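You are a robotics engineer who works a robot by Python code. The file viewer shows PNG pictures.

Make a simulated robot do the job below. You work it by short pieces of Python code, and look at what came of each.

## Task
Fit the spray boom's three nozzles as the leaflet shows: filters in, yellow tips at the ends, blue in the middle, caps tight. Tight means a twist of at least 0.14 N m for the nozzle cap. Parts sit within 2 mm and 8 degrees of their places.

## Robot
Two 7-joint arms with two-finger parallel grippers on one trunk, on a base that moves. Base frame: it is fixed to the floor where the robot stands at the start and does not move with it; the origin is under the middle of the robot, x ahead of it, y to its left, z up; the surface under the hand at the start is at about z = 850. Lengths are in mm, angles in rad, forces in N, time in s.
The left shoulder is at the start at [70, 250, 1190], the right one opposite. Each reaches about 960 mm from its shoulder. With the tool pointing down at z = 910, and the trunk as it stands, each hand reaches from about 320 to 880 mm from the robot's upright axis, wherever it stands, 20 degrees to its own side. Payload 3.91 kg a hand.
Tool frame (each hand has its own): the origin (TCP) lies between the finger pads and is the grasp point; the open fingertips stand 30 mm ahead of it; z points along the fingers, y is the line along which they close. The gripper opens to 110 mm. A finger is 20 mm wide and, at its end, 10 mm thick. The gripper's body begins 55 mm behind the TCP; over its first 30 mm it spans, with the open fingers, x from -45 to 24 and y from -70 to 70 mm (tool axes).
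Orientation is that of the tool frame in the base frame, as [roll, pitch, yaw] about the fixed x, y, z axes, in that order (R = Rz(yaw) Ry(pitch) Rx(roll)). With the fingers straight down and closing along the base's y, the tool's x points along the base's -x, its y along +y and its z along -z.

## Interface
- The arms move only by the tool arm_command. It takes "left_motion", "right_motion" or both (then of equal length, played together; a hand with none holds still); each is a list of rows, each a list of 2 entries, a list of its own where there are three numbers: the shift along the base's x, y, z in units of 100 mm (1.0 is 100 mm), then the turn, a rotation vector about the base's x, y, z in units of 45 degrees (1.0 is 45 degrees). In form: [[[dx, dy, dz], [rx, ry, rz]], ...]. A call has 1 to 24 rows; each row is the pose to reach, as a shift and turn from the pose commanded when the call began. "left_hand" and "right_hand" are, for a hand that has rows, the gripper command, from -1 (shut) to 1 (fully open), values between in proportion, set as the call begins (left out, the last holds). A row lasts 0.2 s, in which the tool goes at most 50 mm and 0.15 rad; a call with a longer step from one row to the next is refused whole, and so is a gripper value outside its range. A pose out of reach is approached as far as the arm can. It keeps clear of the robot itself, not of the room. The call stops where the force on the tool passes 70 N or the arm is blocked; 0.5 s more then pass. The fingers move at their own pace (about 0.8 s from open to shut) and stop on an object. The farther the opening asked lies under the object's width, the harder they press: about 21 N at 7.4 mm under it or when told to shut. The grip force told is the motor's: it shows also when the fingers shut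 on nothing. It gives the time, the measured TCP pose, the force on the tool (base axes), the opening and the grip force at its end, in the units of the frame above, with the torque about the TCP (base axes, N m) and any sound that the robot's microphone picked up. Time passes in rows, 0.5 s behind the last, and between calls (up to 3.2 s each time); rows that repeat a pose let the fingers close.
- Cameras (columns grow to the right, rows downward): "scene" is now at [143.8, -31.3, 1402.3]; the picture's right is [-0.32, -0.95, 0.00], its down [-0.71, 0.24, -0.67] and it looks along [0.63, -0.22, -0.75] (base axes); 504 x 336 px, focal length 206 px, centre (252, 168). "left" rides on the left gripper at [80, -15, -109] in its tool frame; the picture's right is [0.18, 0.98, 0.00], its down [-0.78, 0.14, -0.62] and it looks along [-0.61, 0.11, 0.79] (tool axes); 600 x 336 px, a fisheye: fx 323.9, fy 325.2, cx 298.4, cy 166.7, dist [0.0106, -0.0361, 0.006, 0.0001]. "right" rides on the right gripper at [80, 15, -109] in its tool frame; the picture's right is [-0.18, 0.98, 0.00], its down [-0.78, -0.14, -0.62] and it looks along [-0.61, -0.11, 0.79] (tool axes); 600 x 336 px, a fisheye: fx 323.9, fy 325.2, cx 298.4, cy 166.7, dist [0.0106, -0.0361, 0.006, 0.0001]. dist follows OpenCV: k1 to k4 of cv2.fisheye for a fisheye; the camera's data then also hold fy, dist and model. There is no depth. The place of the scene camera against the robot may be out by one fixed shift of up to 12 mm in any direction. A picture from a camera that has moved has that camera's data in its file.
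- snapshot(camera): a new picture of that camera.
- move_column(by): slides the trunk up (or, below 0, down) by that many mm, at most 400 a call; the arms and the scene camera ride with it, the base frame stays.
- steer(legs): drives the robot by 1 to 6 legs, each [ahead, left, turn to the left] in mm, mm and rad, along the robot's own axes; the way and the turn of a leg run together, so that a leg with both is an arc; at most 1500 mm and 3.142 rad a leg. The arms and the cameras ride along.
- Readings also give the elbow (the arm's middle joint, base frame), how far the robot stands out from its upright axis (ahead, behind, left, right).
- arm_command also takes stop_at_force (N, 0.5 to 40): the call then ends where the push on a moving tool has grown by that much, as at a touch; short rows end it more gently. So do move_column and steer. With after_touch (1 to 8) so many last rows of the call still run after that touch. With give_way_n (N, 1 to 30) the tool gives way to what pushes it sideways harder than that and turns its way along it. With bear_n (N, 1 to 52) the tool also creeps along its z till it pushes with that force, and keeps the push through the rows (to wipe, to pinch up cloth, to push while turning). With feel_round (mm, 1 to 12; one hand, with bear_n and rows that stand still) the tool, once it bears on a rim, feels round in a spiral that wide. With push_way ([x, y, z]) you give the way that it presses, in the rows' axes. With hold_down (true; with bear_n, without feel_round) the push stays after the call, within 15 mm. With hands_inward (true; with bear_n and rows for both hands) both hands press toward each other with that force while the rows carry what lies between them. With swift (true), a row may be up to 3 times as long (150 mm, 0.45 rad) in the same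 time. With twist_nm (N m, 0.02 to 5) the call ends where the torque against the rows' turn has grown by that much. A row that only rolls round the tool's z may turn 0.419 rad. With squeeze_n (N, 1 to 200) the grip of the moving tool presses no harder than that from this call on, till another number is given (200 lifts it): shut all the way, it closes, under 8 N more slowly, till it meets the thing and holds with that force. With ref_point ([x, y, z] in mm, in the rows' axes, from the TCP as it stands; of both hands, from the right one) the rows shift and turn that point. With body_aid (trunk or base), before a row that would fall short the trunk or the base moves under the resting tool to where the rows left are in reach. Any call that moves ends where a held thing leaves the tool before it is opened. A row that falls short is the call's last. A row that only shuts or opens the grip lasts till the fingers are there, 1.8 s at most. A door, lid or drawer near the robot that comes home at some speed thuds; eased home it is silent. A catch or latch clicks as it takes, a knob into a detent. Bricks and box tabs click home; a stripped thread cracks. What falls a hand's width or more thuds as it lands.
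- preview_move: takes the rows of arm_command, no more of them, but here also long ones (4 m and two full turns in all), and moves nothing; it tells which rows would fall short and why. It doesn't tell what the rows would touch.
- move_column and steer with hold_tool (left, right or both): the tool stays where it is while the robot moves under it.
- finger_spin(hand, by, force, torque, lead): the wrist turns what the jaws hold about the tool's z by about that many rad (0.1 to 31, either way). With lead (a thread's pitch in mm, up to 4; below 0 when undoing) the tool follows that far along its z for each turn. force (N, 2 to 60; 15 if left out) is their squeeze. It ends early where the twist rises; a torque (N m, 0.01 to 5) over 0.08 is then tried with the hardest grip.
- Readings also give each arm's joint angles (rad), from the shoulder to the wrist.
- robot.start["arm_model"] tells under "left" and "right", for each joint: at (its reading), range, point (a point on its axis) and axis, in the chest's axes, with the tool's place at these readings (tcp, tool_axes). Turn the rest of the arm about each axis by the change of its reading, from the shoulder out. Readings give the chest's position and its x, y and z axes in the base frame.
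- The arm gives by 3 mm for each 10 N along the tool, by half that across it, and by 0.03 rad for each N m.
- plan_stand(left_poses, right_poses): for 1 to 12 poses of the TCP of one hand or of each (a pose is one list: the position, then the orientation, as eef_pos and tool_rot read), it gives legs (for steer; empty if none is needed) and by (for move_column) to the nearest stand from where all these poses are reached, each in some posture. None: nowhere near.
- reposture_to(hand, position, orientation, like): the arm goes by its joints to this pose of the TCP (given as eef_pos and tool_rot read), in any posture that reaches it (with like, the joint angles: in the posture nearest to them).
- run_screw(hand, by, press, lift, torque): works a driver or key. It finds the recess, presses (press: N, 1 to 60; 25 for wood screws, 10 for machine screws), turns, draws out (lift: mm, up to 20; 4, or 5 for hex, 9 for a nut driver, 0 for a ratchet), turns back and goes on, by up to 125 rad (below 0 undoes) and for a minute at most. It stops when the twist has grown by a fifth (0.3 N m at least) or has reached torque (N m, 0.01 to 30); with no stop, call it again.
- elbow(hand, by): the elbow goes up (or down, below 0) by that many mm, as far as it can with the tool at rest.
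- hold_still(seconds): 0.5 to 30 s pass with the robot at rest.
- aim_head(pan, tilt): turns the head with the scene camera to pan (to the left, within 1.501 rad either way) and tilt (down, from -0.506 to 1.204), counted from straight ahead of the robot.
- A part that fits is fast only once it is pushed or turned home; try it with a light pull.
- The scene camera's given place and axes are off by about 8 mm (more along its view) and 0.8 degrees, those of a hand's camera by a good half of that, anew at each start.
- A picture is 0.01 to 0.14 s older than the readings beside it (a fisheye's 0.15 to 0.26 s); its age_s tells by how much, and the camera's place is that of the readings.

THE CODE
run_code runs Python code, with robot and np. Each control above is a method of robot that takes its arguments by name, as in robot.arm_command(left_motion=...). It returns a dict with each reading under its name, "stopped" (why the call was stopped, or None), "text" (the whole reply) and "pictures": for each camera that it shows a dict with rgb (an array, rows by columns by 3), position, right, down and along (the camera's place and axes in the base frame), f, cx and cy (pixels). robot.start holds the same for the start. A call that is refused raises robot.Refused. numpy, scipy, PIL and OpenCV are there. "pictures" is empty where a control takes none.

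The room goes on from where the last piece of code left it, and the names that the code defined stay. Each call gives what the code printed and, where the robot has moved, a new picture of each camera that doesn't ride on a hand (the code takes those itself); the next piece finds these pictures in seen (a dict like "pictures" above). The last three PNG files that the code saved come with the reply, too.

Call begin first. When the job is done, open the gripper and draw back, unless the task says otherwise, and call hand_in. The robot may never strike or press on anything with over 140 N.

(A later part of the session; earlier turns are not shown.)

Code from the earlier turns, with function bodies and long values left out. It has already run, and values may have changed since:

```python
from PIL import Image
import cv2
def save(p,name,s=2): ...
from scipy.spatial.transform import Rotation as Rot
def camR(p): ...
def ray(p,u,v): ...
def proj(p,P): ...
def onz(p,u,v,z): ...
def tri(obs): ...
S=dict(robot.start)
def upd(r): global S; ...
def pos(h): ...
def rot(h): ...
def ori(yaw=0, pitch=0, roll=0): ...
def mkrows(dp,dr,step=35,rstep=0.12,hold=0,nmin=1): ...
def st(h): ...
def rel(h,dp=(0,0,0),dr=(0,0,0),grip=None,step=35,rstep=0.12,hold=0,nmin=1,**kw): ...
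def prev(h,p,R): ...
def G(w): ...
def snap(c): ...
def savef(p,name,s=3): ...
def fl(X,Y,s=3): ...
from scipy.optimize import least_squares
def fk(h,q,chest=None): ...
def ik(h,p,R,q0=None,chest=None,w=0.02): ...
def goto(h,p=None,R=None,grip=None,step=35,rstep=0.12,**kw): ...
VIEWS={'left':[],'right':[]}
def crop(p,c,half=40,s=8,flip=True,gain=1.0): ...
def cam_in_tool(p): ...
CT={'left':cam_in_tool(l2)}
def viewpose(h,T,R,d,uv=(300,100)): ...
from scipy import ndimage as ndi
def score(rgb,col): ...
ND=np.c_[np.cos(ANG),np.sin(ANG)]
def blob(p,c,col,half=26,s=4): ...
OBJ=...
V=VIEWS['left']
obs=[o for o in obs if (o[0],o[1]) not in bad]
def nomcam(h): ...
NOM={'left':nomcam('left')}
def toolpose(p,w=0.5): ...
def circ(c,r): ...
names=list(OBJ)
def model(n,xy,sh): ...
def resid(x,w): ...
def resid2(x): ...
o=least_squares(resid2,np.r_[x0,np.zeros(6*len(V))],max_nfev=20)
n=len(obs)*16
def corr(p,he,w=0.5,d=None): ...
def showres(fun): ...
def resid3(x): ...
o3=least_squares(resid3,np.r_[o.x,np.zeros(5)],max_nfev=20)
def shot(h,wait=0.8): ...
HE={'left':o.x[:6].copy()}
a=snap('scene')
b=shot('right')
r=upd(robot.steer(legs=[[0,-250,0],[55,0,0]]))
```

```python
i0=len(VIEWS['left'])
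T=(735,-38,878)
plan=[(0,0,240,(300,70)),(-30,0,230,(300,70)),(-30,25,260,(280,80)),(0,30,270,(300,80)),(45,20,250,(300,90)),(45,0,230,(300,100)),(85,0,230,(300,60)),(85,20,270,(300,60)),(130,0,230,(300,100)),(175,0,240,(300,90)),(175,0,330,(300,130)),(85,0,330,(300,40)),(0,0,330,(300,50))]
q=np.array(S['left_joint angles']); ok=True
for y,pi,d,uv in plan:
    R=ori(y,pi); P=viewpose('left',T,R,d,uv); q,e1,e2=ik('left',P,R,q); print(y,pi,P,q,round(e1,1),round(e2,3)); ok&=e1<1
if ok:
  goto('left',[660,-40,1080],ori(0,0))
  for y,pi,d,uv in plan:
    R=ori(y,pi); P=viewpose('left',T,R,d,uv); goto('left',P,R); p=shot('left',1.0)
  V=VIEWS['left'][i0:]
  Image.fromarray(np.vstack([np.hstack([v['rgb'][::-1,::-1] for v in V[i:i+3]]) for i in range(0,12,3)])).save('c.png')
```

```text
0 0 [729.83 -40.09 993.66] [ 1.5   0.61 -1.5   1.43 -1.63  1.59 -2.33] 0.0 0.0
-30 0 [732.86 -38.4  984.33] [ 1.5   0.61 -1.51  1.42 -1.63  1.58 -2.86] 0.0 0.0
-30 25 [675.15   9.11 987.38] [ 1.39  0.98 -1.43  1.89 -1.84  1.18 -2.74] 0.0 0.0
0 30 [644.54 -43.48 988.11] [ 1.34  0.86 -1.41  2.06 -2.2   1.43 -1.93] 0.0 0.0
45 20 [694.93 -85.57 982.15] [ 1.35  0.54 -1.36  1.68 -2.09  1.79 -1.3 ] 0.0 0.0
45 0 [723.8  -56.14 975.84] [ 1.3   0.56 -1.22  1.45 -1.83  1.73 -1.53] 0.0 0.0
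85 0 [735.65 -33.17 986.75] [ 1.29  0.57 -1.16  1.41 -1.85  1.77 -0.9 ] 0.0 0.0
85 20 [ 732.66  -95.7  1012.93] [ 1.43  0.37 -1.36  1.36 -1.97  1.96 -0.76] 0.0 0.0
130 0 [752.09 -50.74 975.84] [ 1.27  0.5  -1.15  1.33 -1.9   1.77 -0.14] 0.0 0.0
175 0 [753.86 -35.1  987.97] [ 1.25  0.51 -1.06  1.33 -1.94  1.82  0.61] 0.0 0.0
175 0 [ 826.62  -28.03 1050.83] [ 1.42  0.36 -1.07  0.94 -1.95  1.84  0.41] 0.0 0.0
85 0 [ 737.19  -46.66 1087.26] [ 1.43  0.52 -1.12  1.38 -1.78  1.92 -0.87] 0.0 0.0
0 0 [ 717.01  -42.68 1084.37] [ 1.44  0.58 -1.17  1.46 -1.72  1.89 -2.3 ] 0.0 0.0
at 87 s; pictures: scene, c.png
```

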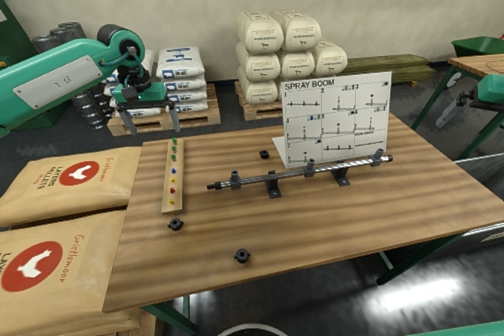

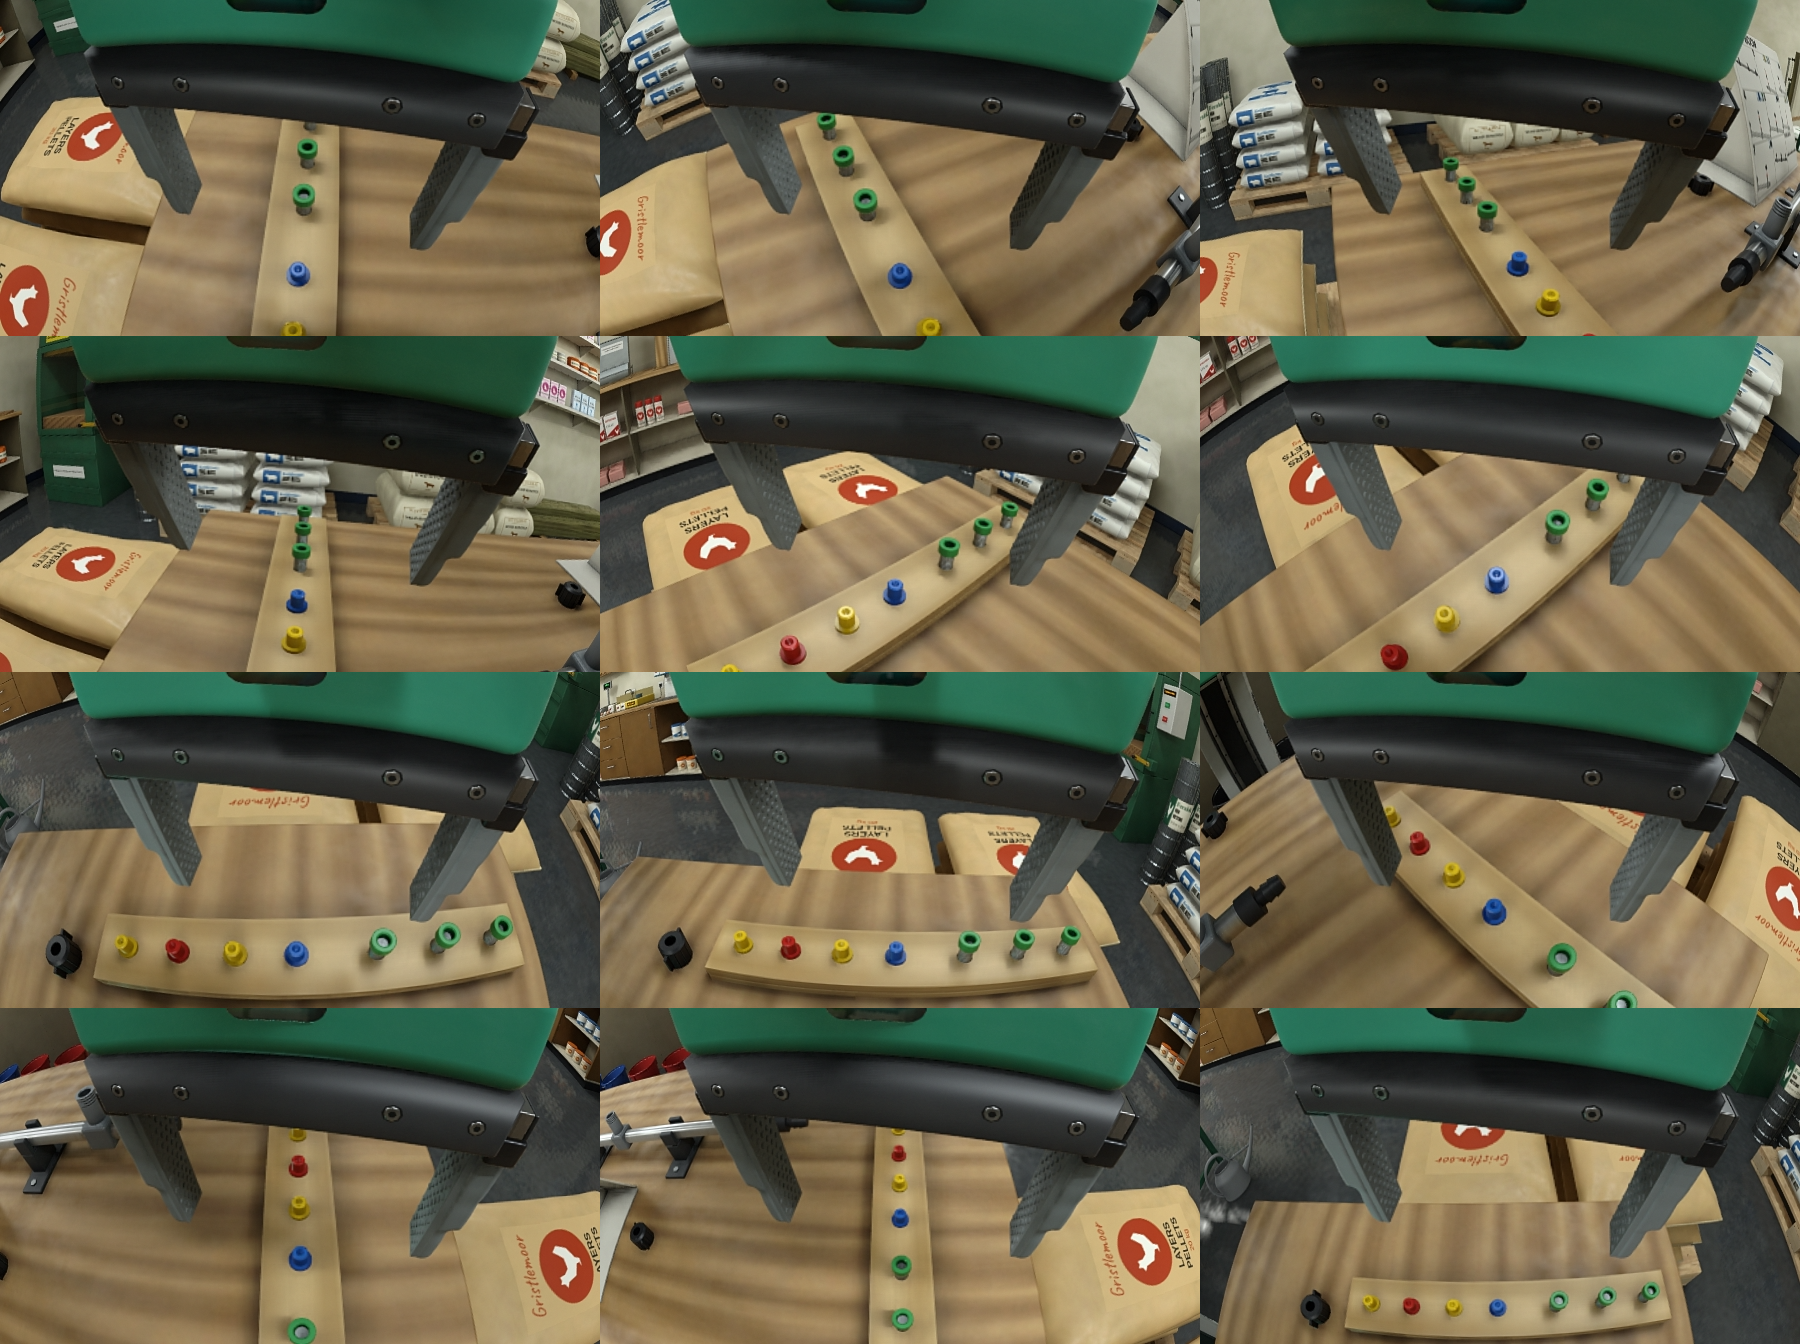

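```python
XY=dict(zip(names,o.x[14:28].reshape(7,2)))
def collect(V,he):
    obs=[]
    for i,p in enumerate(V):
        pc=corr(p,he)
        for n,(col,_) in OBJ.items():
            sh=o.x[6:14]; m=proj(pc,model(n,XY[n],sh)); c=(m.max(0)+m.min(0))/2; b=blob(p,c,col)
            if b is None: continue
            r=(m@ND.T).max(0)-b; cc=ND.T@r/8; r2=r-ND@cc
            if np.abs(r2).max()<1.8 and np.linalg.norm(cc)<7: obs.append((i,n,b))
    return obs
obs=collect(V,HE['left']); print(len(obs))
x1=np.r_[o.x[:28],np.zeros(6*len(V))]
o2=least_squares(resid2,x1,max_nfev=15); n=len(obs)*16
print(o2.cost,np.sqrt(np.mean(o2.fun[:n]**2))*.8,o2.x[:6],o2.x[6:14]); print(o2.x[14:28].reshape(7,2)); D=o2.x[28:].reshape(-1,6)
for i,p in enumerate(V): print(D[i], toolpose(p,1)[0]-toolpose(p,0)[0])
showres(o2.fun*.8)
o3=least_squares(resid3,np.r_[o2.x,np.zeros(5)],max_nfev=15)
print(o3.cost,np.sqrt(np.mean(o3.fun[:n]**2))*.8,o3.x[:6],o3.x[-5:],o3.x[6:14]); print(o3.x[14:28].reshape(7,2)); print(o3.x[28:-5].reshape(-1,6))
```

```text
61
88.38484575419649 0.3159392992809918 [-0.48  0.29 -1.85 -1.21 -9.82  2.65] [868.3  881.87   0.     8.63   5.77 884.55 892.48   8.48]
[[598.61 -52.81]
 [643.42 -47.73]
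 [688.3  -42.75]
 [733.21 -37.75]
 [792.93 -31.22]
 [842.8  -25.71]
 [892.73 -20.09]]
[-0.19  0.64  0.24  0.71  0.06  0.16] [-0.08  0.47 -1.12]
[ 0.1  -0.47  0.27 -0.33 -0.23 -0.34] [-0.34  0.07  1.12]
[-0.22  0.19 -0.39  0.41  0.07 -0.62] [-0.98  0.17 -0.41]
[ 0.04  0.24  0.03  0.17 -0.2   0.62] [-1.43 -1.55 -1.09]
[-0.27  0.31 -0.07  0.14  0.64  0.79] [-1.87 -0.99  0.94]
[ 0.4   0.5  -0.33  0.34 -0.21  0.45] [ 0.55 -0.86 -0.93]
[ 0.6  -0.16 -0.05 -0.14 -0.64  0.22] [-0.34 -0.19 -0.84]
[ 0.01  0.17  0.24  0.31 -0.06 -0.15] [-2.04 -0.43 -0.32]
[-0.   -0.4  -0.2  -0.31  0.26 -0.51] [-1.   -0.06 -1.24]
[-0.73 -0.31  0.62 -0.37  1.35 -0.04] [-2.61 -0.29 -0.26]
[ 0.27  0.21  0.07  0.22  0.28 -0.05] [-0.81  0.83 -0.01]
[ 0.28 -0.4  -0.18 -0.74 -0.75 -0.07] [-0.24 -0.75 -1.45]
[-0.29 -0.51 -0.25 -0.98  0.81 -0.16] [-0.11 -0.8   1.11]
86.3747056820971 0.3150939414706435 [-1.21  0.67 -1.31 -2.96 -5.18  1.62] [-0.69 -0.85  1.17 -1.53  0.25] [868.34 882.03   0.     8.66   5.77 884.7  892.71   8.51]
[[597.98 -52.71]
 [643.01 -47.68]
 [688.09 -42.73]
 [733.16 -37.75]
 [793.08 -31.25]
 [843.21 -25.75]
 [893.47 -20.13]]
[[-0.21  0.6   0.2   0.66  0.14  0.18]
 [ 0.05 -0.5   0.21 -0.38 -0.07 -0.19]
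 [-0.23  0.19 -0.38  0.41  0.14 -0.6 ]
 [ 0.02  0.22  0.06  0.15 -0.27  0.71]
 [-0.26  0.32 -0.11  0.12  0.69  0.94]
 [ 0.3   0.37 -0.3   0.23  0.    0.33]
 [ 0.62 -0.21  0.06 -0.16 -0.63 -0.04]
 [-0.02  0.22  0.32  0.43 -0.11 -0.11]
 [ 0.08 -0.44 -0.22 -0.35  0.11 -0.41]
 [-0.73 -0.29  0.56 -0.34  1.24 -0.05]
 [ 0.31  0.16 -0.02  0.17 -0.05  0.01]
 [ 0.22 -0.18 -0.14 -0.31 -0.64 -0.29]
 [-0.16 -0.47 -0.24 -0.9   0.6  -0.14]]
at 87 s; pictures: none, as the robot has not moved
```

```python
HE['left']=o2.x[:6].copy(); XY=dict(zip(names,o2.x[14:28].reshape(7,2))); SH=o2.x[6:14].copy()
def C(p): return corr(p,HE[p['h']])
N1=np.array([633,-253,948.])
goto('left',[650,-200,1080],ori(0,0))
NV=[]
for y,pi,d,uv in [(0,0,200,(300,90)),(0,35,230,(300,90)),(60,0,200,(300,90)),(120,0,200,(300,90)),(175,0,200,(300,90))]:
    R=ori(y,pi); P=viewpose('left',N1,R,d,uv); print(P); goto('left',P,R); NV.append(shot('left'))
Image.fromarray(np.hstack([crop(p,proj(C(p),N1-[0,0,10]),45,4) for p in NV])).save('c.png')
savef(NV[1],'l.png')
```

```text
[ 630.76 -254.44 1021.57]
[ 563.29 -256.76 1022.33]
[ 633.13 -255.66 1021.57]
[ 635.37 -254.22 1021.57]
[ 635.36 -251.76 1021.57]
at 102 s; pictures: scene, c.png, l.png
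```

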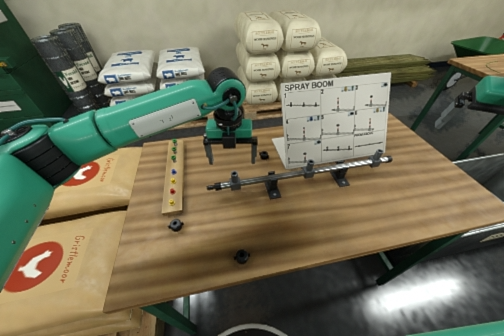

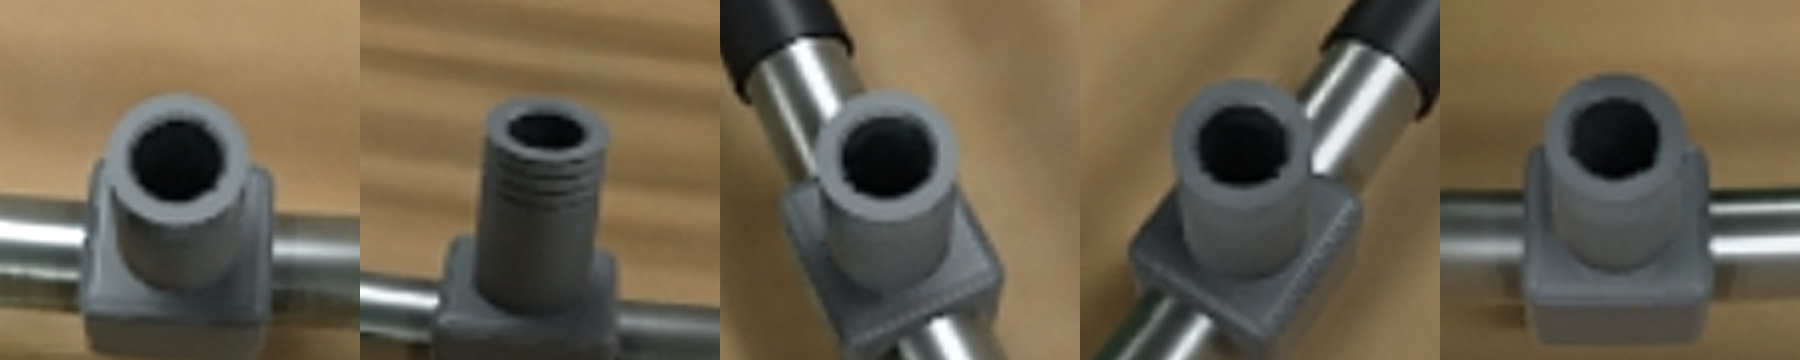

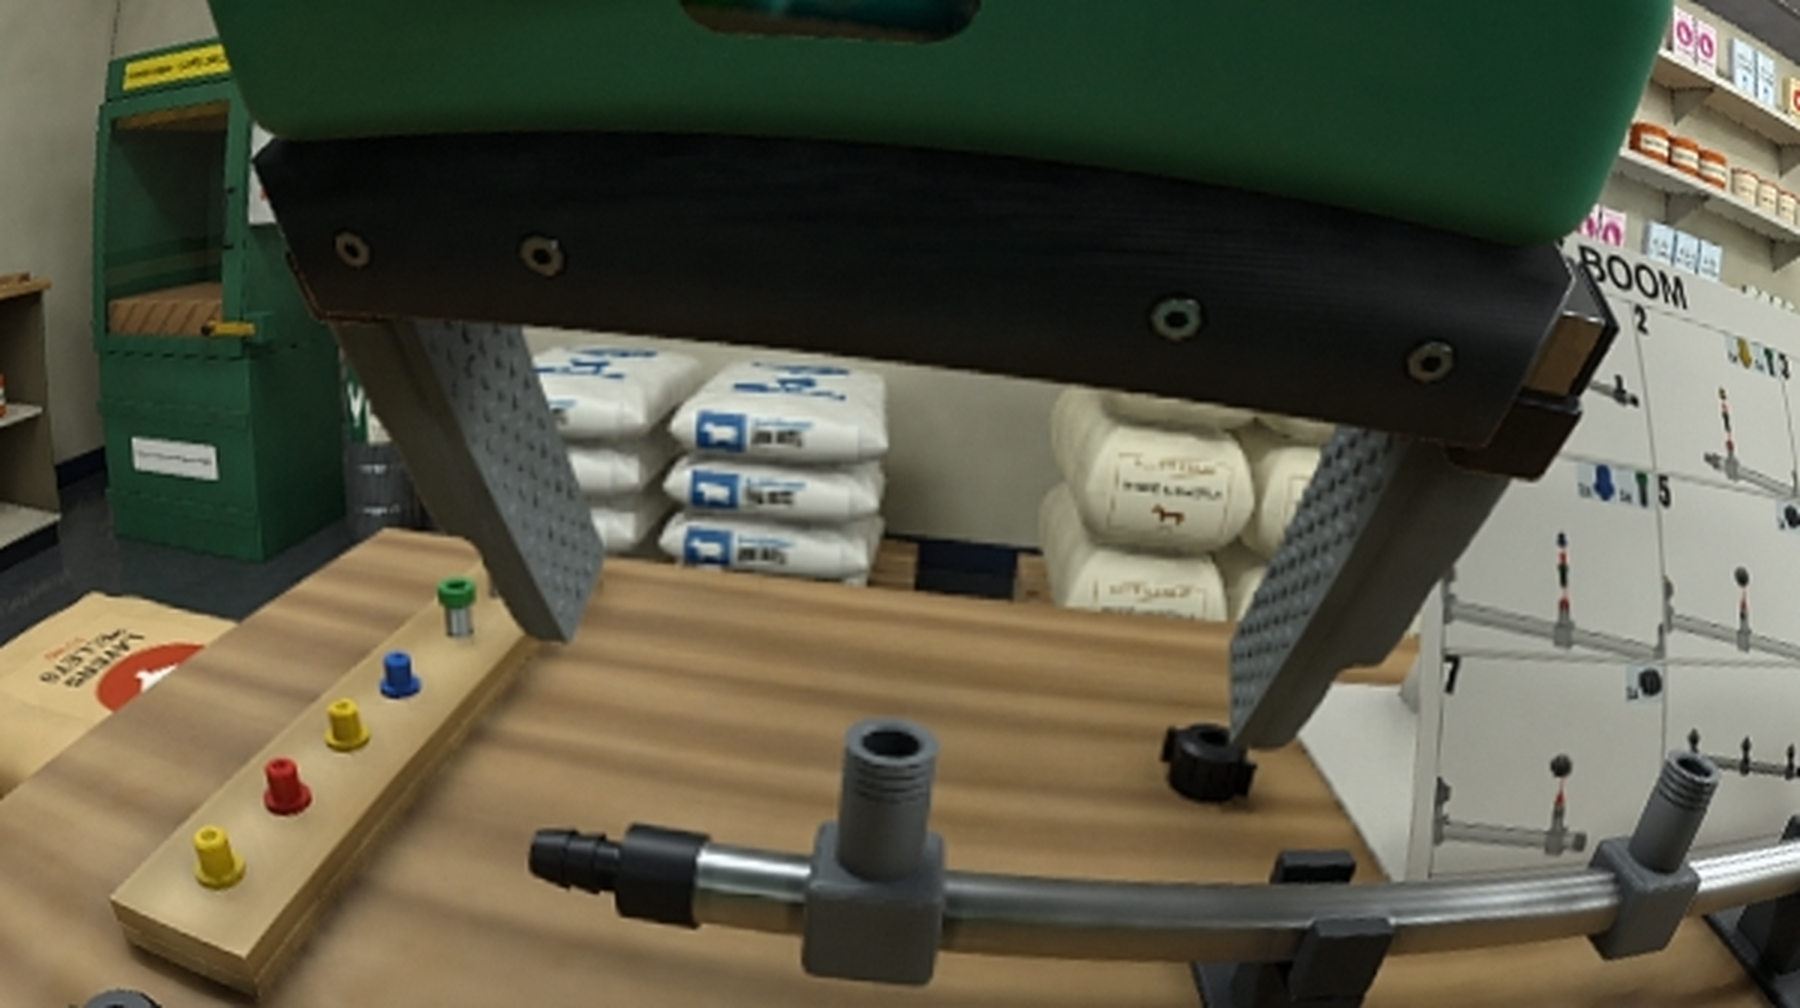

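```python
def samp(img,uv):
    uv=np.asarray(uv,float); return ndi.map_coordinates(img,[uv[...,1],uv[...,0]],order=3,mode='nearest')
def gray(p): return p['rgb'].astype(float).mean(2)
def edges(pc,c,r0,dr=2.5,img=None,sign=1,angs=None,n=36):
    img=gray(pc) if img is None else img; rs=np.arange(r0-dr,r0+dr,0.05); out=[]
    for a in (np.linspace(0,2*np.pi,n,endpoint=False) if angs is None else angs):
        P=np.array(c,float)+np.outer(rs,[np.cos(a),np.sin(a),0]); uv=proj(pc,P); g=ndi.gaussian_filter1d(samp(img,uv),5,order=1,mode='nearest')
        g=g*sign if sign else np.abs(g)
        k=np.argmax(g)
        if 3<k<len(rs)-4: out.append(uv[k])
    return np.array(out)
def onzv(pc,uvs,z): return np.array([onz(pc,u,v,z) for u,v in uvs])
def fitcirc(P,r=None):
    c0=P[:,:2].mean(0)
    f=lambda x:np.hypot(*(P[:,:2]-x[:2]).T)-(x[2] if r is None else r)
    o=least_squares(f,[*c0,6],loss='soft_l1',f_scale=0.15); return o.x,np.median(np.abs(o.fun))
def hole(pc,c,r0=6.7,img=None,sign=1,it=3,dr=2.5,angs=None):
    c=np.array(c,float)
    for k in range(it):
        e=edges(pc,c,r0,dr if k==0 else min(dr,1.6),img,sign,angs); x,res=fitcirc(onzv(pc,e,c[2])); c[:2]=x[:2]; r0=x[2]
    return c,r0,res
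def darkc(pc,c,rad=9):
    g=np.mgrid[-rad:rad:.25,-rad:rad:.25].reshape(2,-1).T; P=np.c_[g+np.array(c[:2]),np.full(len(g),c[2])]
    v=samp(gray(pc),proj(pc,P)); m=v<np.percentile(v,5)+0.35*(np.percentile(v,80)-np.percentile(v,5))
    return P[m].mean(0)
def nozfit(views,c,r0=6.7):
    ob=[]
    for p in views:
        pc=C(p); cc,r,res=hole(pc,darkc(pc,c,11),r0); print('  ',cc,round(r,2),round(res,2)); ob.append((pc,*proj(pc,cc)))
    return tri(ob)
for k in range(2):
    N1,res=nozfit(NV,N1); print(N1,res)
```

```text
[ 631.9  -252.79  948.  ] 7.13 0.15
   [ 633.41 -253.28  948.  ] 6.66 0.2
   [ 631.41 -252.8   948.  ] 7.31 0.2
   [ 630.22 -253.65  948.  ] 7.05 0.11
   [ 630.4  -253.91  948.  ] 7.1 0.13
[ 631.03 -253.57  949.53] [array([-1. , -0.5]), array([-0.1,  0.1]), array([ 0.2, -0.3]), array([-1. ,  0.4]), array([-0.4,  0.1])]
   [ 631.24 -252.9   949.53] 7.06 0.15
   [ 630.84 -253.53  949.53] 6.58 0.2
   [ 631.21 -253.44  949.53] 7.25 0.2
   [ 630.7  -254.17  949.53] 6.99 0.11
   [ 631.11 -253.82  949.53] 7.04 0.13
[ 631.03 -253.57  949.54] [array([-1. , -0.5]), array([-0.1,  0.1]), array([ 0.2, -0.3]), array([-1. ,  0.4]), array([-0.4,  0.1])]
at 102 s; pictures: none, as the robot has not moved
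```

```python
def toolcam(p):
    # camera expressed in the tool frame
    c,Rc=NOM[p['h']]; he=HE[p['h']]; M=Rot.from_rotvec(he[3:6]/1000).as_matrix()@Rc
    o=dict(p); o['position']=c+he[:3]; o['right'],o['down'],o['along']=M.T; return o
def overlay(pc,c3,curves,half=50,s=8,gain=1.0,flip=True):
    c=proj(pc,c3); im=crop(pc,c,half,s,flip=False,gain=gain).copy()
    for P,col in curves:
        for uv in np.atleast_2d(proj(pc,P)):
            cv2.circle(im,tuple(np.round((uv-c+half)*s).astype(int).tolist()),1,col,-1)
    return im[::-1,::-1].copy() if flip else im
def line(a,b,n=15): return np.linspace(a,b,n)
def fingers(w):
    L=[]
    for s in(-1,1):
        y=s*w/2; L+= [line((-10,y,30),(10,y,30)),line((10,y,30),(10,y,0)),line((-10,y,30),(-10,y,0)),line((10,y,30),(10,y+s*10,30))]
    return np.vstack(L)
goto('left',[631,-253.6,1020],ori(90,0)); goto('left',[631,-253.6,1020],ori(0,0),grip=G(24),hold=3)
a=shot('left'); st('left')
im1=overlay(toolcam(a),(0,0,25),[(fingers(a['w']),(255,0,0))],60,7,1.5)
goto('left',[631,-253.6,988],ori(0,0),grip=G(6),hold=3); a=shot('left'); st('left')
im2=overlay(toolcam(a),(0,0,25),[(fingers(a['w']),(255,0,0))],60,7,1.5)
Image.fromarray(np.hstack([im1,im2])).save('c.png')
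```

```text
left p [ 630.3 -252.4 1020.1] rot [3.14, -0.004, -3.132] F [-0.5, 0.3, -0.4] T [0.0, -0.01, 0.05] w 23.8 gf 0.1 stop None
left p [ 631.6 -255.   987.7] rot [3.141, 0.005, 3.139] F [0.2, 0.7, 0.3] T [0.02, 0.01, -0.02] w 5.5 gf 0.2 stop None
at 111 s; pictures: scene, c.png
```

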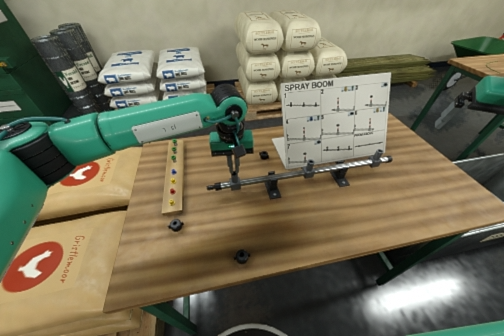

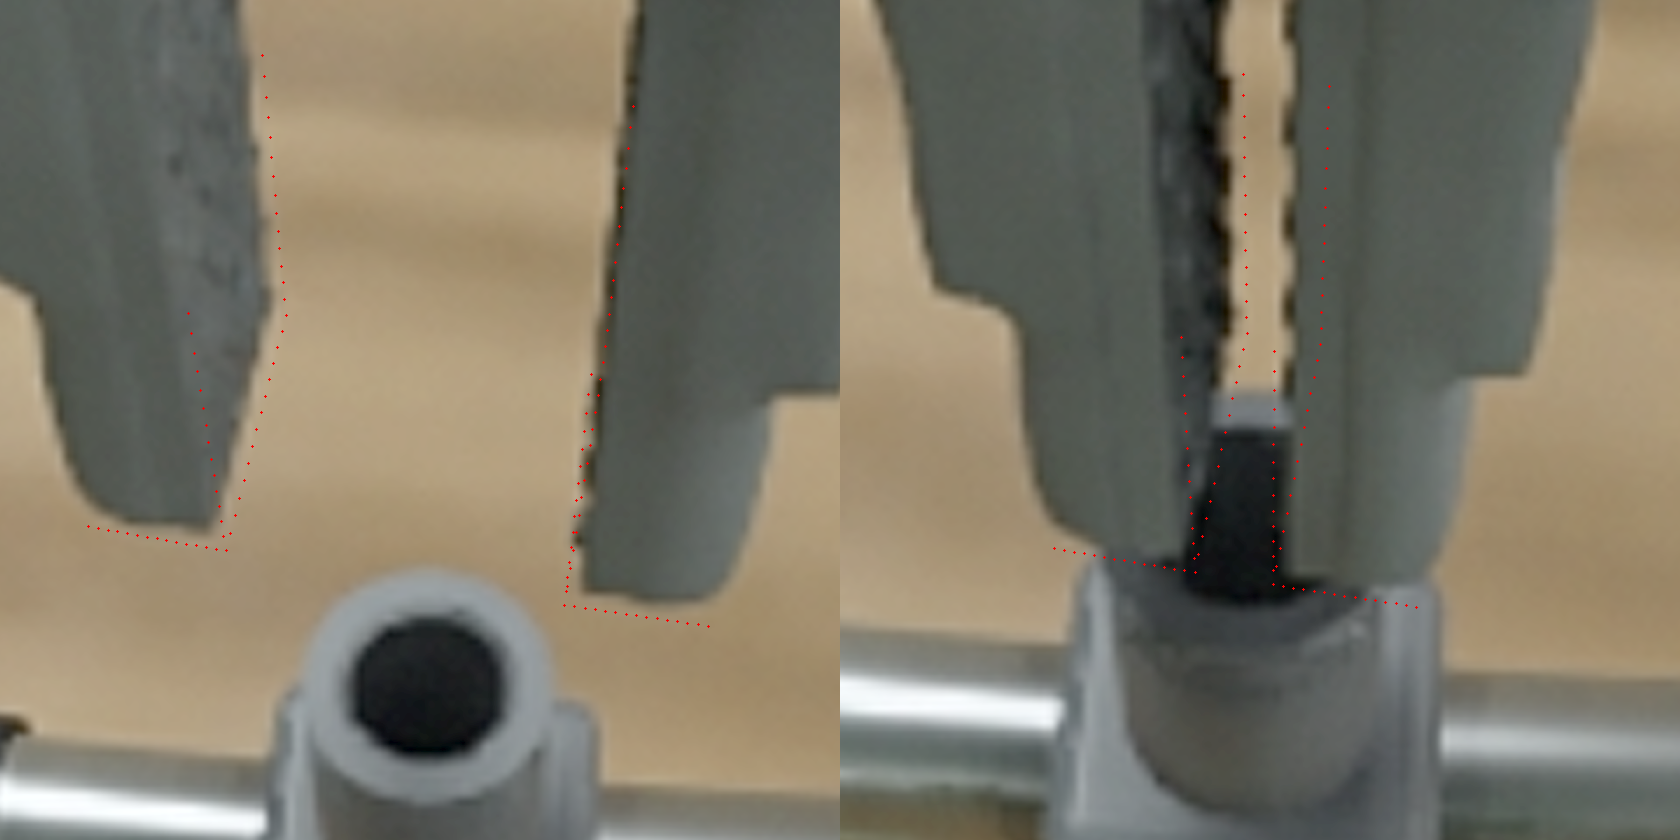

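```python
def touch(h,dz,f=2.5,per=1.0,**kw):
    n=min(24,max(1,int(np.ceil(abs(dz)/per))))
    return rel(h,(0,0,dz),nmin=n,stop_at_force=f,**kw)
r=touch('left',-14,2.5,0.7); st('left'); a=shot('left'); st('left'); print(C(a)['t'])
rel('left',(0,0,30)); st('left')
```

```text
left p [ 631.9 -255.2  980.5] rot [3.141, 0.005, 3.139] F [0.1, 0.0, -0.1] T [0.0, -0.01, -0.01] w 5.5 gf 0.1 stop stopped in row 16 (left hand): the force on the tool changed by as much as was asked; the commanded pose now lies on the row's line, as far along as the tool got
left p [ 631.9 -255.2  980.6] rot [3.141, 0.005, 3.139] F [0.7, -0.7, -0.8] T [-0.02, 0.02, -0.02] w 5.5 gf 0.0 stop None
[ 631.96 -254.66  981.08]
left p [ 631.7 -254.4 1012.3] rot [3.141, 0.007, 3.139] F [-0.2, 0.0, 0.3] T [-0.02, -0.03, 0.0] w 5.5 gf 0.1 stop None
at 116 s; pictures: scene
```

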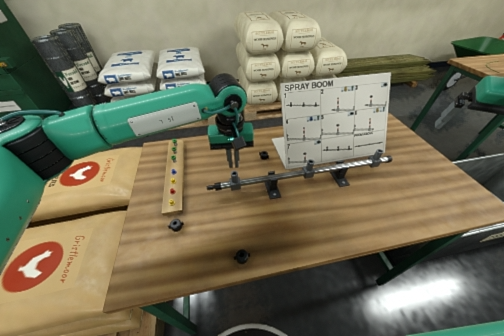

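```python
def silfit(pc,col,mfun,c0,mask=None,half=30):
    m=proj(pc,mfun(c0)); c=(m.max(0)+m.min(0))/2; b=blob2(pc,c,col,(m.max(0)-m.min(0)).max()/2)
    if b is None: return None,None
    k=np.ones(16,bool) if mask is None else mask
    f=lambda x:((proj(pc,mfun(x[:2]))@ND.T).max(0)+x[2]-b)[k]
    oo=least_squares(f,[*c0,0],loss='soft_l1',f_scale=0.4); return oo.x[:2],np.r_[oo.x[2],np.abs(oo.fun).max()]
def blob2(p,c,col,rad,s=4):
    half=int(rad+12); u,v=int(round(c[0])),int(round(c[1]))
    pad=np.pad(p['rgb'],((half,half),(half,half),(0,0)),mode='edge'); sub=pad[v:v+2*half+1,u:u+2*half+1]
    sc=cv2.resize(score(sub,col),None,fx=s,fy=s,interpolation=cv2.INTER_CUBIC)
    yy,xx=np.mgrid[:sc.shape[0],:sc.shape[1]]; rr=np.hypot(xx-sc.shape[1]/2,yy-sc.shape[0]/2)/s
    bg=np.median(sc[(rr>rad+4)&(rr<rad+11)]); fg=np.percentile(sc[rr<rad*.9],80)
    if fg-bg<0.06: return None
    m=sc>bg+0.42*(fg-bg); lab,n=ndi.label(m)
    k=np.argmax([((lab==i)&(rr<rad)).sum() for i in range(1,n+1)])+1
    m=lab==k; pts=np.c_[(xx[m]+.5)/s-.5+u-half,(yy[m]+.5)/s-.5+v-half]
    return (pts@ND.T).max(0)
def axis_at(pc,z):
    d=pc['R'].apply([0,0,1]); return pc['t']+d*(z-pc['t'][2])/d[2]
def tilt(pc): return np.degrees((pc['R']*ori(np.degrees(pc['R'].as_euler('xyz')[2])+180).inv()).as_rotvec())
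def centre(h,n,z,it=3,tol=0.3,zref=None,show=True):
    col=OBJ[n][0]; zr=zref or (888 if n[0]=='f' else 877)
    for k in range(it):
        pc=C(shot(h)); xy,q=silfit(pc,col,lambda xy:model(n,xy,SH),XY[n]); d=xy-axis_at(pc,zr)[:2]; dz=z-pc['t'][2]
        print(n,'xy',xy,'fit',q,'off',d,'z',pc['t'][2].round(2),'tilt',tilt(pc))
        if (np.abs(d).max()<tol and abs(dz)<0.6) or k==it-1: break
        rel(h,(*d,dz if abs(dz)>0.6 else 0))
    if show: Image.fromarray(overlay(pc,(*xy,zr),[(model(n,xy,SH),(255,0,0))],50,7,1.3)).save('c.png')
    return pc,xy
goto('left',[*XY['f1'],1000],ori(0,0),grip=G(36))
goto('left',[*XY['f1'],932],ori(0,0))
pc,xy=centre('left','f1',932)
```

```text
f1 xy [793.28 -31.02] fit [0.09 0.79] off [0.27 0.1 ] z 931.86 tilt [ 0.01 -0.04  0.  ]
at 119 s; pictures: scene, c.png
```

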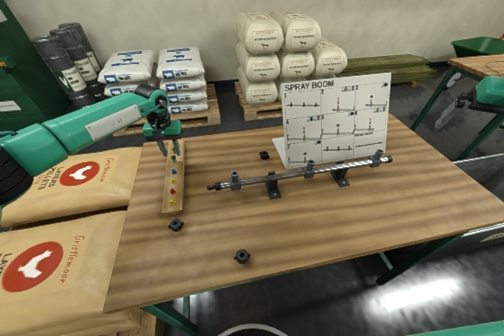

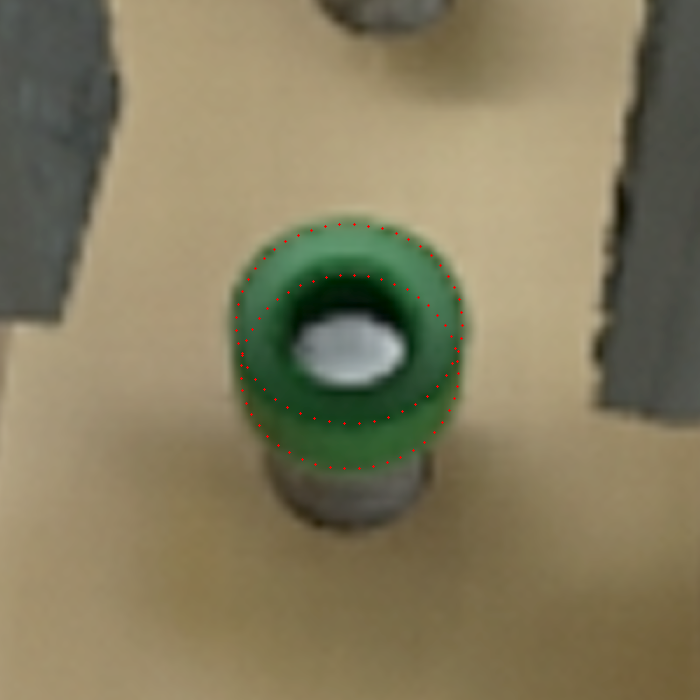

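```python
rel('left',(0.2,0.1,-16.3),nmin=4,stop_at_force=5); st('left')
pc,xy=centre('left','f1',915.5)
im1=np.array(Image.open('c.png'))
rel('left',grip=-1,squeeze_n=14,hold=8); st('left')
a=shot('left'); st('left'); pc=C(a)
xy,q=silfit(pc,'green',lambda xy:model('f1',xy,SH),XY['f1']); print(xy,q,xy-axis_at(pc,888)[:2],pc['t'])
Image.fromarray(np.hstack([im1,overlay(pc,(*xy,888),[(model('f1',xy,SH),(255,0,0))],50,7,1.3)])).save('c.png')
```

```text
left p [793.2 -31.5 916. ] rot [3.141, 0.001, 3.139] F [0.4, 0.1, 0.6] T [0.03, -0.05, 0.03] w 35.8 gf 0.1 stop None
f1 xy [793.07 -31.07] fit [0.01 0.82] off [ 0.33 -0.48] z 916.47 tilt [-0.02 -0.05 -0.  ]
f1 xy [793.59 -30.85] fit [0.1  0.82] off [0.24 0.13] z 915.51 tilt [ 0.   -0.07  0.  ]
left p [793.3 -31.6 915.9] rot [3.137, -0.004, 3.137] F [0.2, -0.2, 0.3] T [0.02, -0.01, -0.02] w 17.3 gf 12.2 stop None
left p [793.3 -31.6 915.9] rot [3.137, -0.004, 3.137] F [0.6, -0.7, 0.7] T [-0.01, -0.04, 0.01] w 17.3 gf 12.2 stop None
[793.54 -30.68] [0.02 1.79] [-0.24  0.44] [793.88 -31.2  915.56]
at 126 s; pictures: scene, c.png
```

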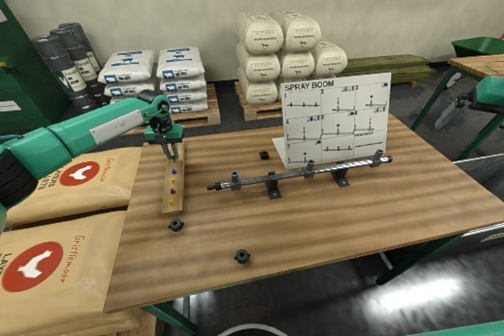

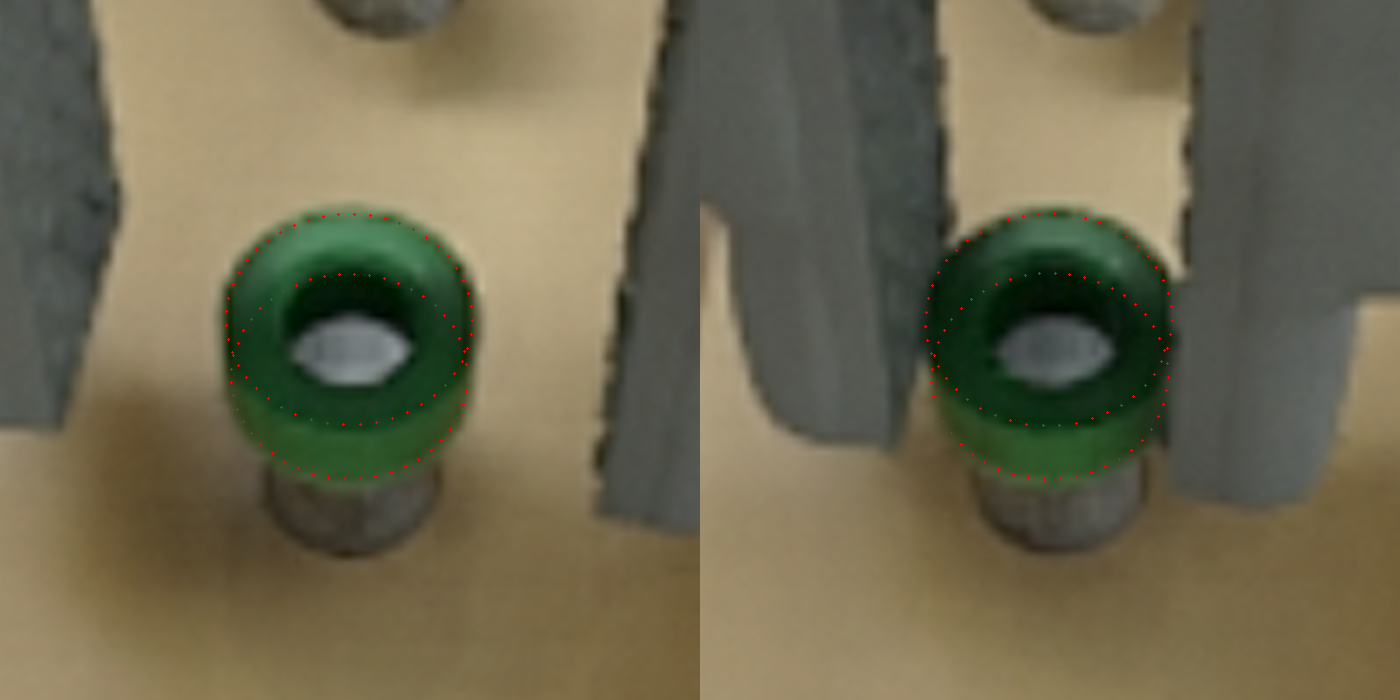

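```python
GF=pc
rel('left',(0,0,30),nmin=10,stop_at_force=6); st('left')
rel('left',(0,0,40)); a=shot('left'); st('left')
def fmodel(zt,x=0,y=0,L=28): # tool frame; zt = tool z of collar's underside
    return np.vstack([circ((x,y,zt-8),8.5),circ((x,y,zt),8.5),circ((x,y,zt+L),6)])
Image.fromarray(overlay(toolcam(a),(0,0,38),[(fmodel(31),(255,0,0))],60,7,1.3)).save('c.png')
print(S['right_joint angles'])
CT['right']=cam_in_tool(VIEWS['right'][-1]); NOM['right']=nomcam('right'); HE['right']=np.zeros(6)
q=np.array(S['right_joint angles'])
for y,pi,d,uv in [(20,55,260,(300,80)),(45,55,260,(300,80)),(30,60,260,(300,80)),(0,60,260,(300,80)),(60,55,260,(300,80))]:
    R=ori(y,pi); P=viewpose('right',N1+[0,0,15],R,d,uv)
    for q0 in [q,[0,1.5,0,2,0,0,0],[0,1.5,0.5,2,1.5,-1,0],[0.5,1.2,0,2.2,-1.5,0.5,-2.5]]:
        qq,e1,e2=ik('right',P,R,np.array(q0,float)); print(y,pi,P,qq,round(e1,1),round(e2,3),fk('right',qq)[2][3])
```

```text
left p [793.6 -31.6 944.6] rot [3.137, -0.003, 3.137] F [1.2, -0.1, -0.8] T [0.03, 0.05, 0.0] w 17.2 gf 12.4 stop None
left p [793.6 -32.4 984.8] rot [3.137, -0.004, 3.137] F [0.5, -0.5, -0.3] T [0.0, 0.0, -0.01] w 17.2 gf 11.9 stop None
[-0.524, 1.576, 0.862, 1.958, -1.717, 1.665, -2.264]
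20 55 [ 521.37 -290.42 1023.7 ] [-1.1   2.52  0.9   2.46 -2.7   0.97 -1.22] 38.8 0.159 [ 430.29 -718.62 1346.19]
20 55 [ 521.37 -290.42 1023.7 ] [ 0.32  0.12 -0.68  2.44 -0.05 -1.72  0.39] 0.0 0.0 [ 267.46 -534.03  833.68]
20 55 [ 521.37 -290.42 1023.7 ] [-1.1   2.52  0.9   2.46  0.44 -0.97  1.92] 38.9 0.16 [ 430.29 -718.62 1346.19]
20 55 [ 521.37 -290.42 1023.7 ] [ 1.23  0.59 -1.52  2.44 -2.81  1.57 -1.72] 0.2 0.002 [ 450.71 -704.39 1094.26]
45 55 [ 547.22 -333.31 1023.7 ] [-1.1   2.4   0.81  2.38 -2.81  0.61 -1.54] 3.9 0.037 [ 404.59 -757.8  1331.57]
45 55 [ 547.22 -333.31 1023.7 ] [ 0.56  0.67 -0.69  2.38  0.7  -1.25  0.38] 0.0 0.0 [ 311.43 -735.29  942.43]
45 55 [ 547.22 -333.31 1023.7 ] [-1.1   2.41  0.78  2.38  0.2  -0.62  1.72] 0.1 0.001 [ 407.67 -753.98 1332.55]
45 55 [ 547.22 -333.31 1023.7 ] [ 0.63  0.73 -0.77  2.38 -2.44  1.19 -2.69] 0.0 0.0 [ 320.08 -752.92  966.08]
30 60 [ 525.35 -311.26 1013.39] [-1.1   2.52  0.84  2.46 -2.81  0.93 -1.26] 23.7 0.125 [ 430.31 -719.26 1345.13]
30 60 [ 525.35 -311.26 1013.39] [ 0.33  0.39 -0.66  2.46  0.2  -1.43  0.45] 1.4 0.001 [ 264.62 -639.27  858.43]
30 60 [ 525.35 -311.26 1013.39] [-1.1   2.52  0.58  2.46  2.81  0.92 -0.87] 26.5 0.205 [ 429.77 -722.52 1341.  ]
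30 60 [ 525.35 -311.26 1013.39] [ 0.78  0.71 -1.08  2.46 -2.81  1.32 -2.22] 4.3 0.052 [ 356.13 -744.02  989.68]
0 60 [ 510.67 -250.69 1013.39] [-1.1   2.52  0.97  2.46 -2.57  1.06 -1.09] 91.0 0.395 [ 430.21 -717.96 1347.39]
0 60 [ 510.67 -250.69 1013.39] [-0.02 -0.3  -0.75  2.32 -0.79 -1.48  0.28] 0.0 0.0 [ 131.32 -365.01  829.1 ]
0 60 [ 510.67 -250.69 1013.39] [-1.1   2.52  0.97  2.46  0.57 -1.06  2.05] 91.1 0.396 [ 430.21 -717.96 1347.39]
0 60 [ 510.67 -250.69 1013.39] [ 1.46  0.25 -1.81  2.32 -2.77  1.96 -1.18] 0.1 0.001 [ 516.08 -576.52 1157.73]
60 55 [ 570.71 -352.28 1023.7 ] [-1.1   2.3   0.77  2.24 -2.67  0.21 -1.94] 0.1 0.001 [ 380.06 -787.21 1318.44]
60 55 [ 570.71 -352.28 1023.7 ] [ 0.93  0.95 -1.05  2.24  1.14 -0.81  0.15] 0.1 0.0 [ 330.12 -813.44 1067.39]
60 55 [ 570.71 -352.28 1023.7 ] [ 0.49  0.63 -0.47  2.24  1.08 -1.24 -0.09] 0.0 0.0 [ 298.74 -724.4   924.87]
60 55 [ 570.71 -352.28 1023.7 ] [ 1.01  0.98 -1.15  2.24 -2.    0.76 -2.95] 0.1 0.001 [ 334.34 -818.79 1087.25]
at 130 s; pictures: scene, c.png
```

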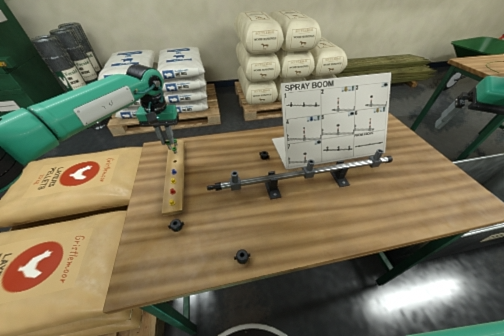

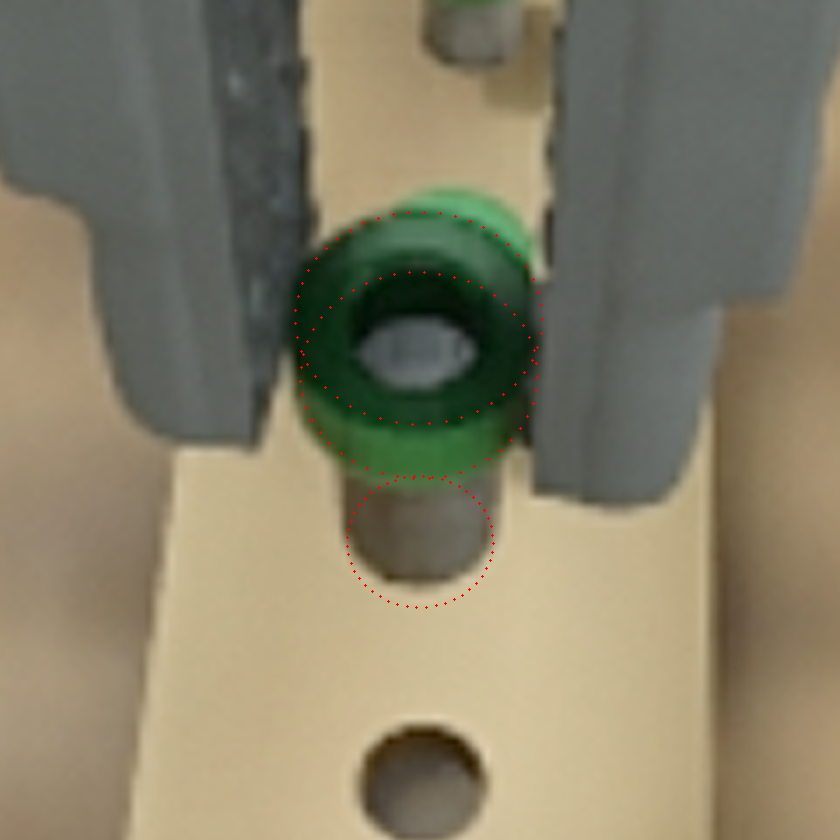

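```python
def repost(h,P,R,like=None):
    kw={} if like is None else dict(like=[float(x) for x in like])
    return upd(robot.reposture_to(hand=h,position=[float(x) for x in P],orientation=[float(x) for x in R.as_euler('xyz')],**kw))
R=ori(65,58); P=viewpose('right',N1+[0,0,15],R,275,(300,80)); print(P)
Pm=P+[0,-120,130]
qq,e1,e2=ik('right',Pm,R,np.array([0.93,0.95,-1.05,2.24,1.14,-0.81,0.15])); print(qq,e1,e2,fk('right',qq)[2])
try:
    r=repost('right',Pm,R,qq); print(r['text'])
except robot.Refused as e: print(e)
```

```text
[ 571.19 -372.8  1020.04]
[ 0.92  1.27 -0.69  2.14  1.91 -0.92 -0.41] 0.024482475718702136 0.0002015260334239606 [[ 126.23 -422.46 1206.76]
 [ 126.46 -498.06 1206.74]
 [ 155.13 -612.58 1185.27]
 [ 241.01 -875.91 1139.89]
 [ 334.65 -809.49 1175.11]
 [ 503.11 -638.74 1250.84]
 [ 522.79 -596.49 1221.64]]
time_s: 135.7
left_eef_pos: [793.4, -32.2, 984.8]
left_tool_rot: [3.137, -0.003, 3.137]
left_force: [-0.2, 0.6, 0.2]
left_ft_torque: [-0.02, -0.03, 0.07]
left_grip_width: 17.2
left_grip_force: 12.3
left_joint angles: [1.48, 0.497, -1.478, 1.155, -1.667, 1.583, -2.494]
left_elbow: [483.1, 178.4, 1171.3]
right_eef_pos: [571.0, -492.3, 1149.7]
right_tool_rot: [-3.139, 1.009, -2.005]
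right_force: [-0.9, 0.1, -0.3]
right_ft_torque: [0.02, 0.04, 0.03]
right_grip_width: 109.9
right_grip_force: 0.0
right_joint angles: [0.927, 1.281, -0.695, 2.157, 1.918, -0.92, -0.407]
right_elbow: [240.2, -879.1, 1145.4]
trunk travel left (down, up): [-641.0, 299.0]
robot x, y, heading: [55.9, -249.2, 0.008]
stands out: [794.0, 290.0, 499.0, 713.0]
chest position: [59.9, -248.7, 1206.7]
chest axes: [[1.0, 0.0037, -0.0037], [-0.0037, 1.0, 0.0008], [0.0037, -0.0008, 1.0]]
head pan, tilt: [-0.099, 0.799]
at 136 s; pictures: scene
```

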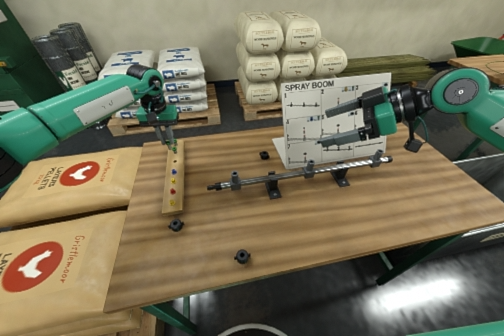

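```python
goto('left',[790,-32,1060],ori(0,0)); goto('left',[*N1[:2],1060],ori(0,0)); goto('left',[*N1[:2],1025],ori(0,0))
prev('right',P+[-10,-20,0],R)
goto('right',P+[-10,-20,0],R,grip=G(70),stop_at_force=None) if False else goto('right',P+[-10,-20,0],R,grip=G(70))
st('right'); print(S['right_joint angles'],S['right_elbow'])
b=shot('right'); a=shot('left',0); savef(b,'r.png')
Image.fromarray(np.hstack([crop(a,proj(C(a),N1+[0,0,20]),60,7,gain=1.3),crop(b,proj(C(b),N1+[0,0,20]),60,7,gain=1.3)])).save('c.png')
```

```text
every row is in reach
right p [ 560.4 -393.  1021.9] rot [3.14, 1.011, -2.006] F [0.1, 0.8, 0.4] T [-0.01, 0.03, -0.02] w 69.9 gf 0.1 stop None
[0.798, 1.075, -0.922, 2.236, 1.407, -0.726, -0.168] [280.8, -837.9, 1071.8]
at 142 s; pictures: scene, r.png, c.png
```

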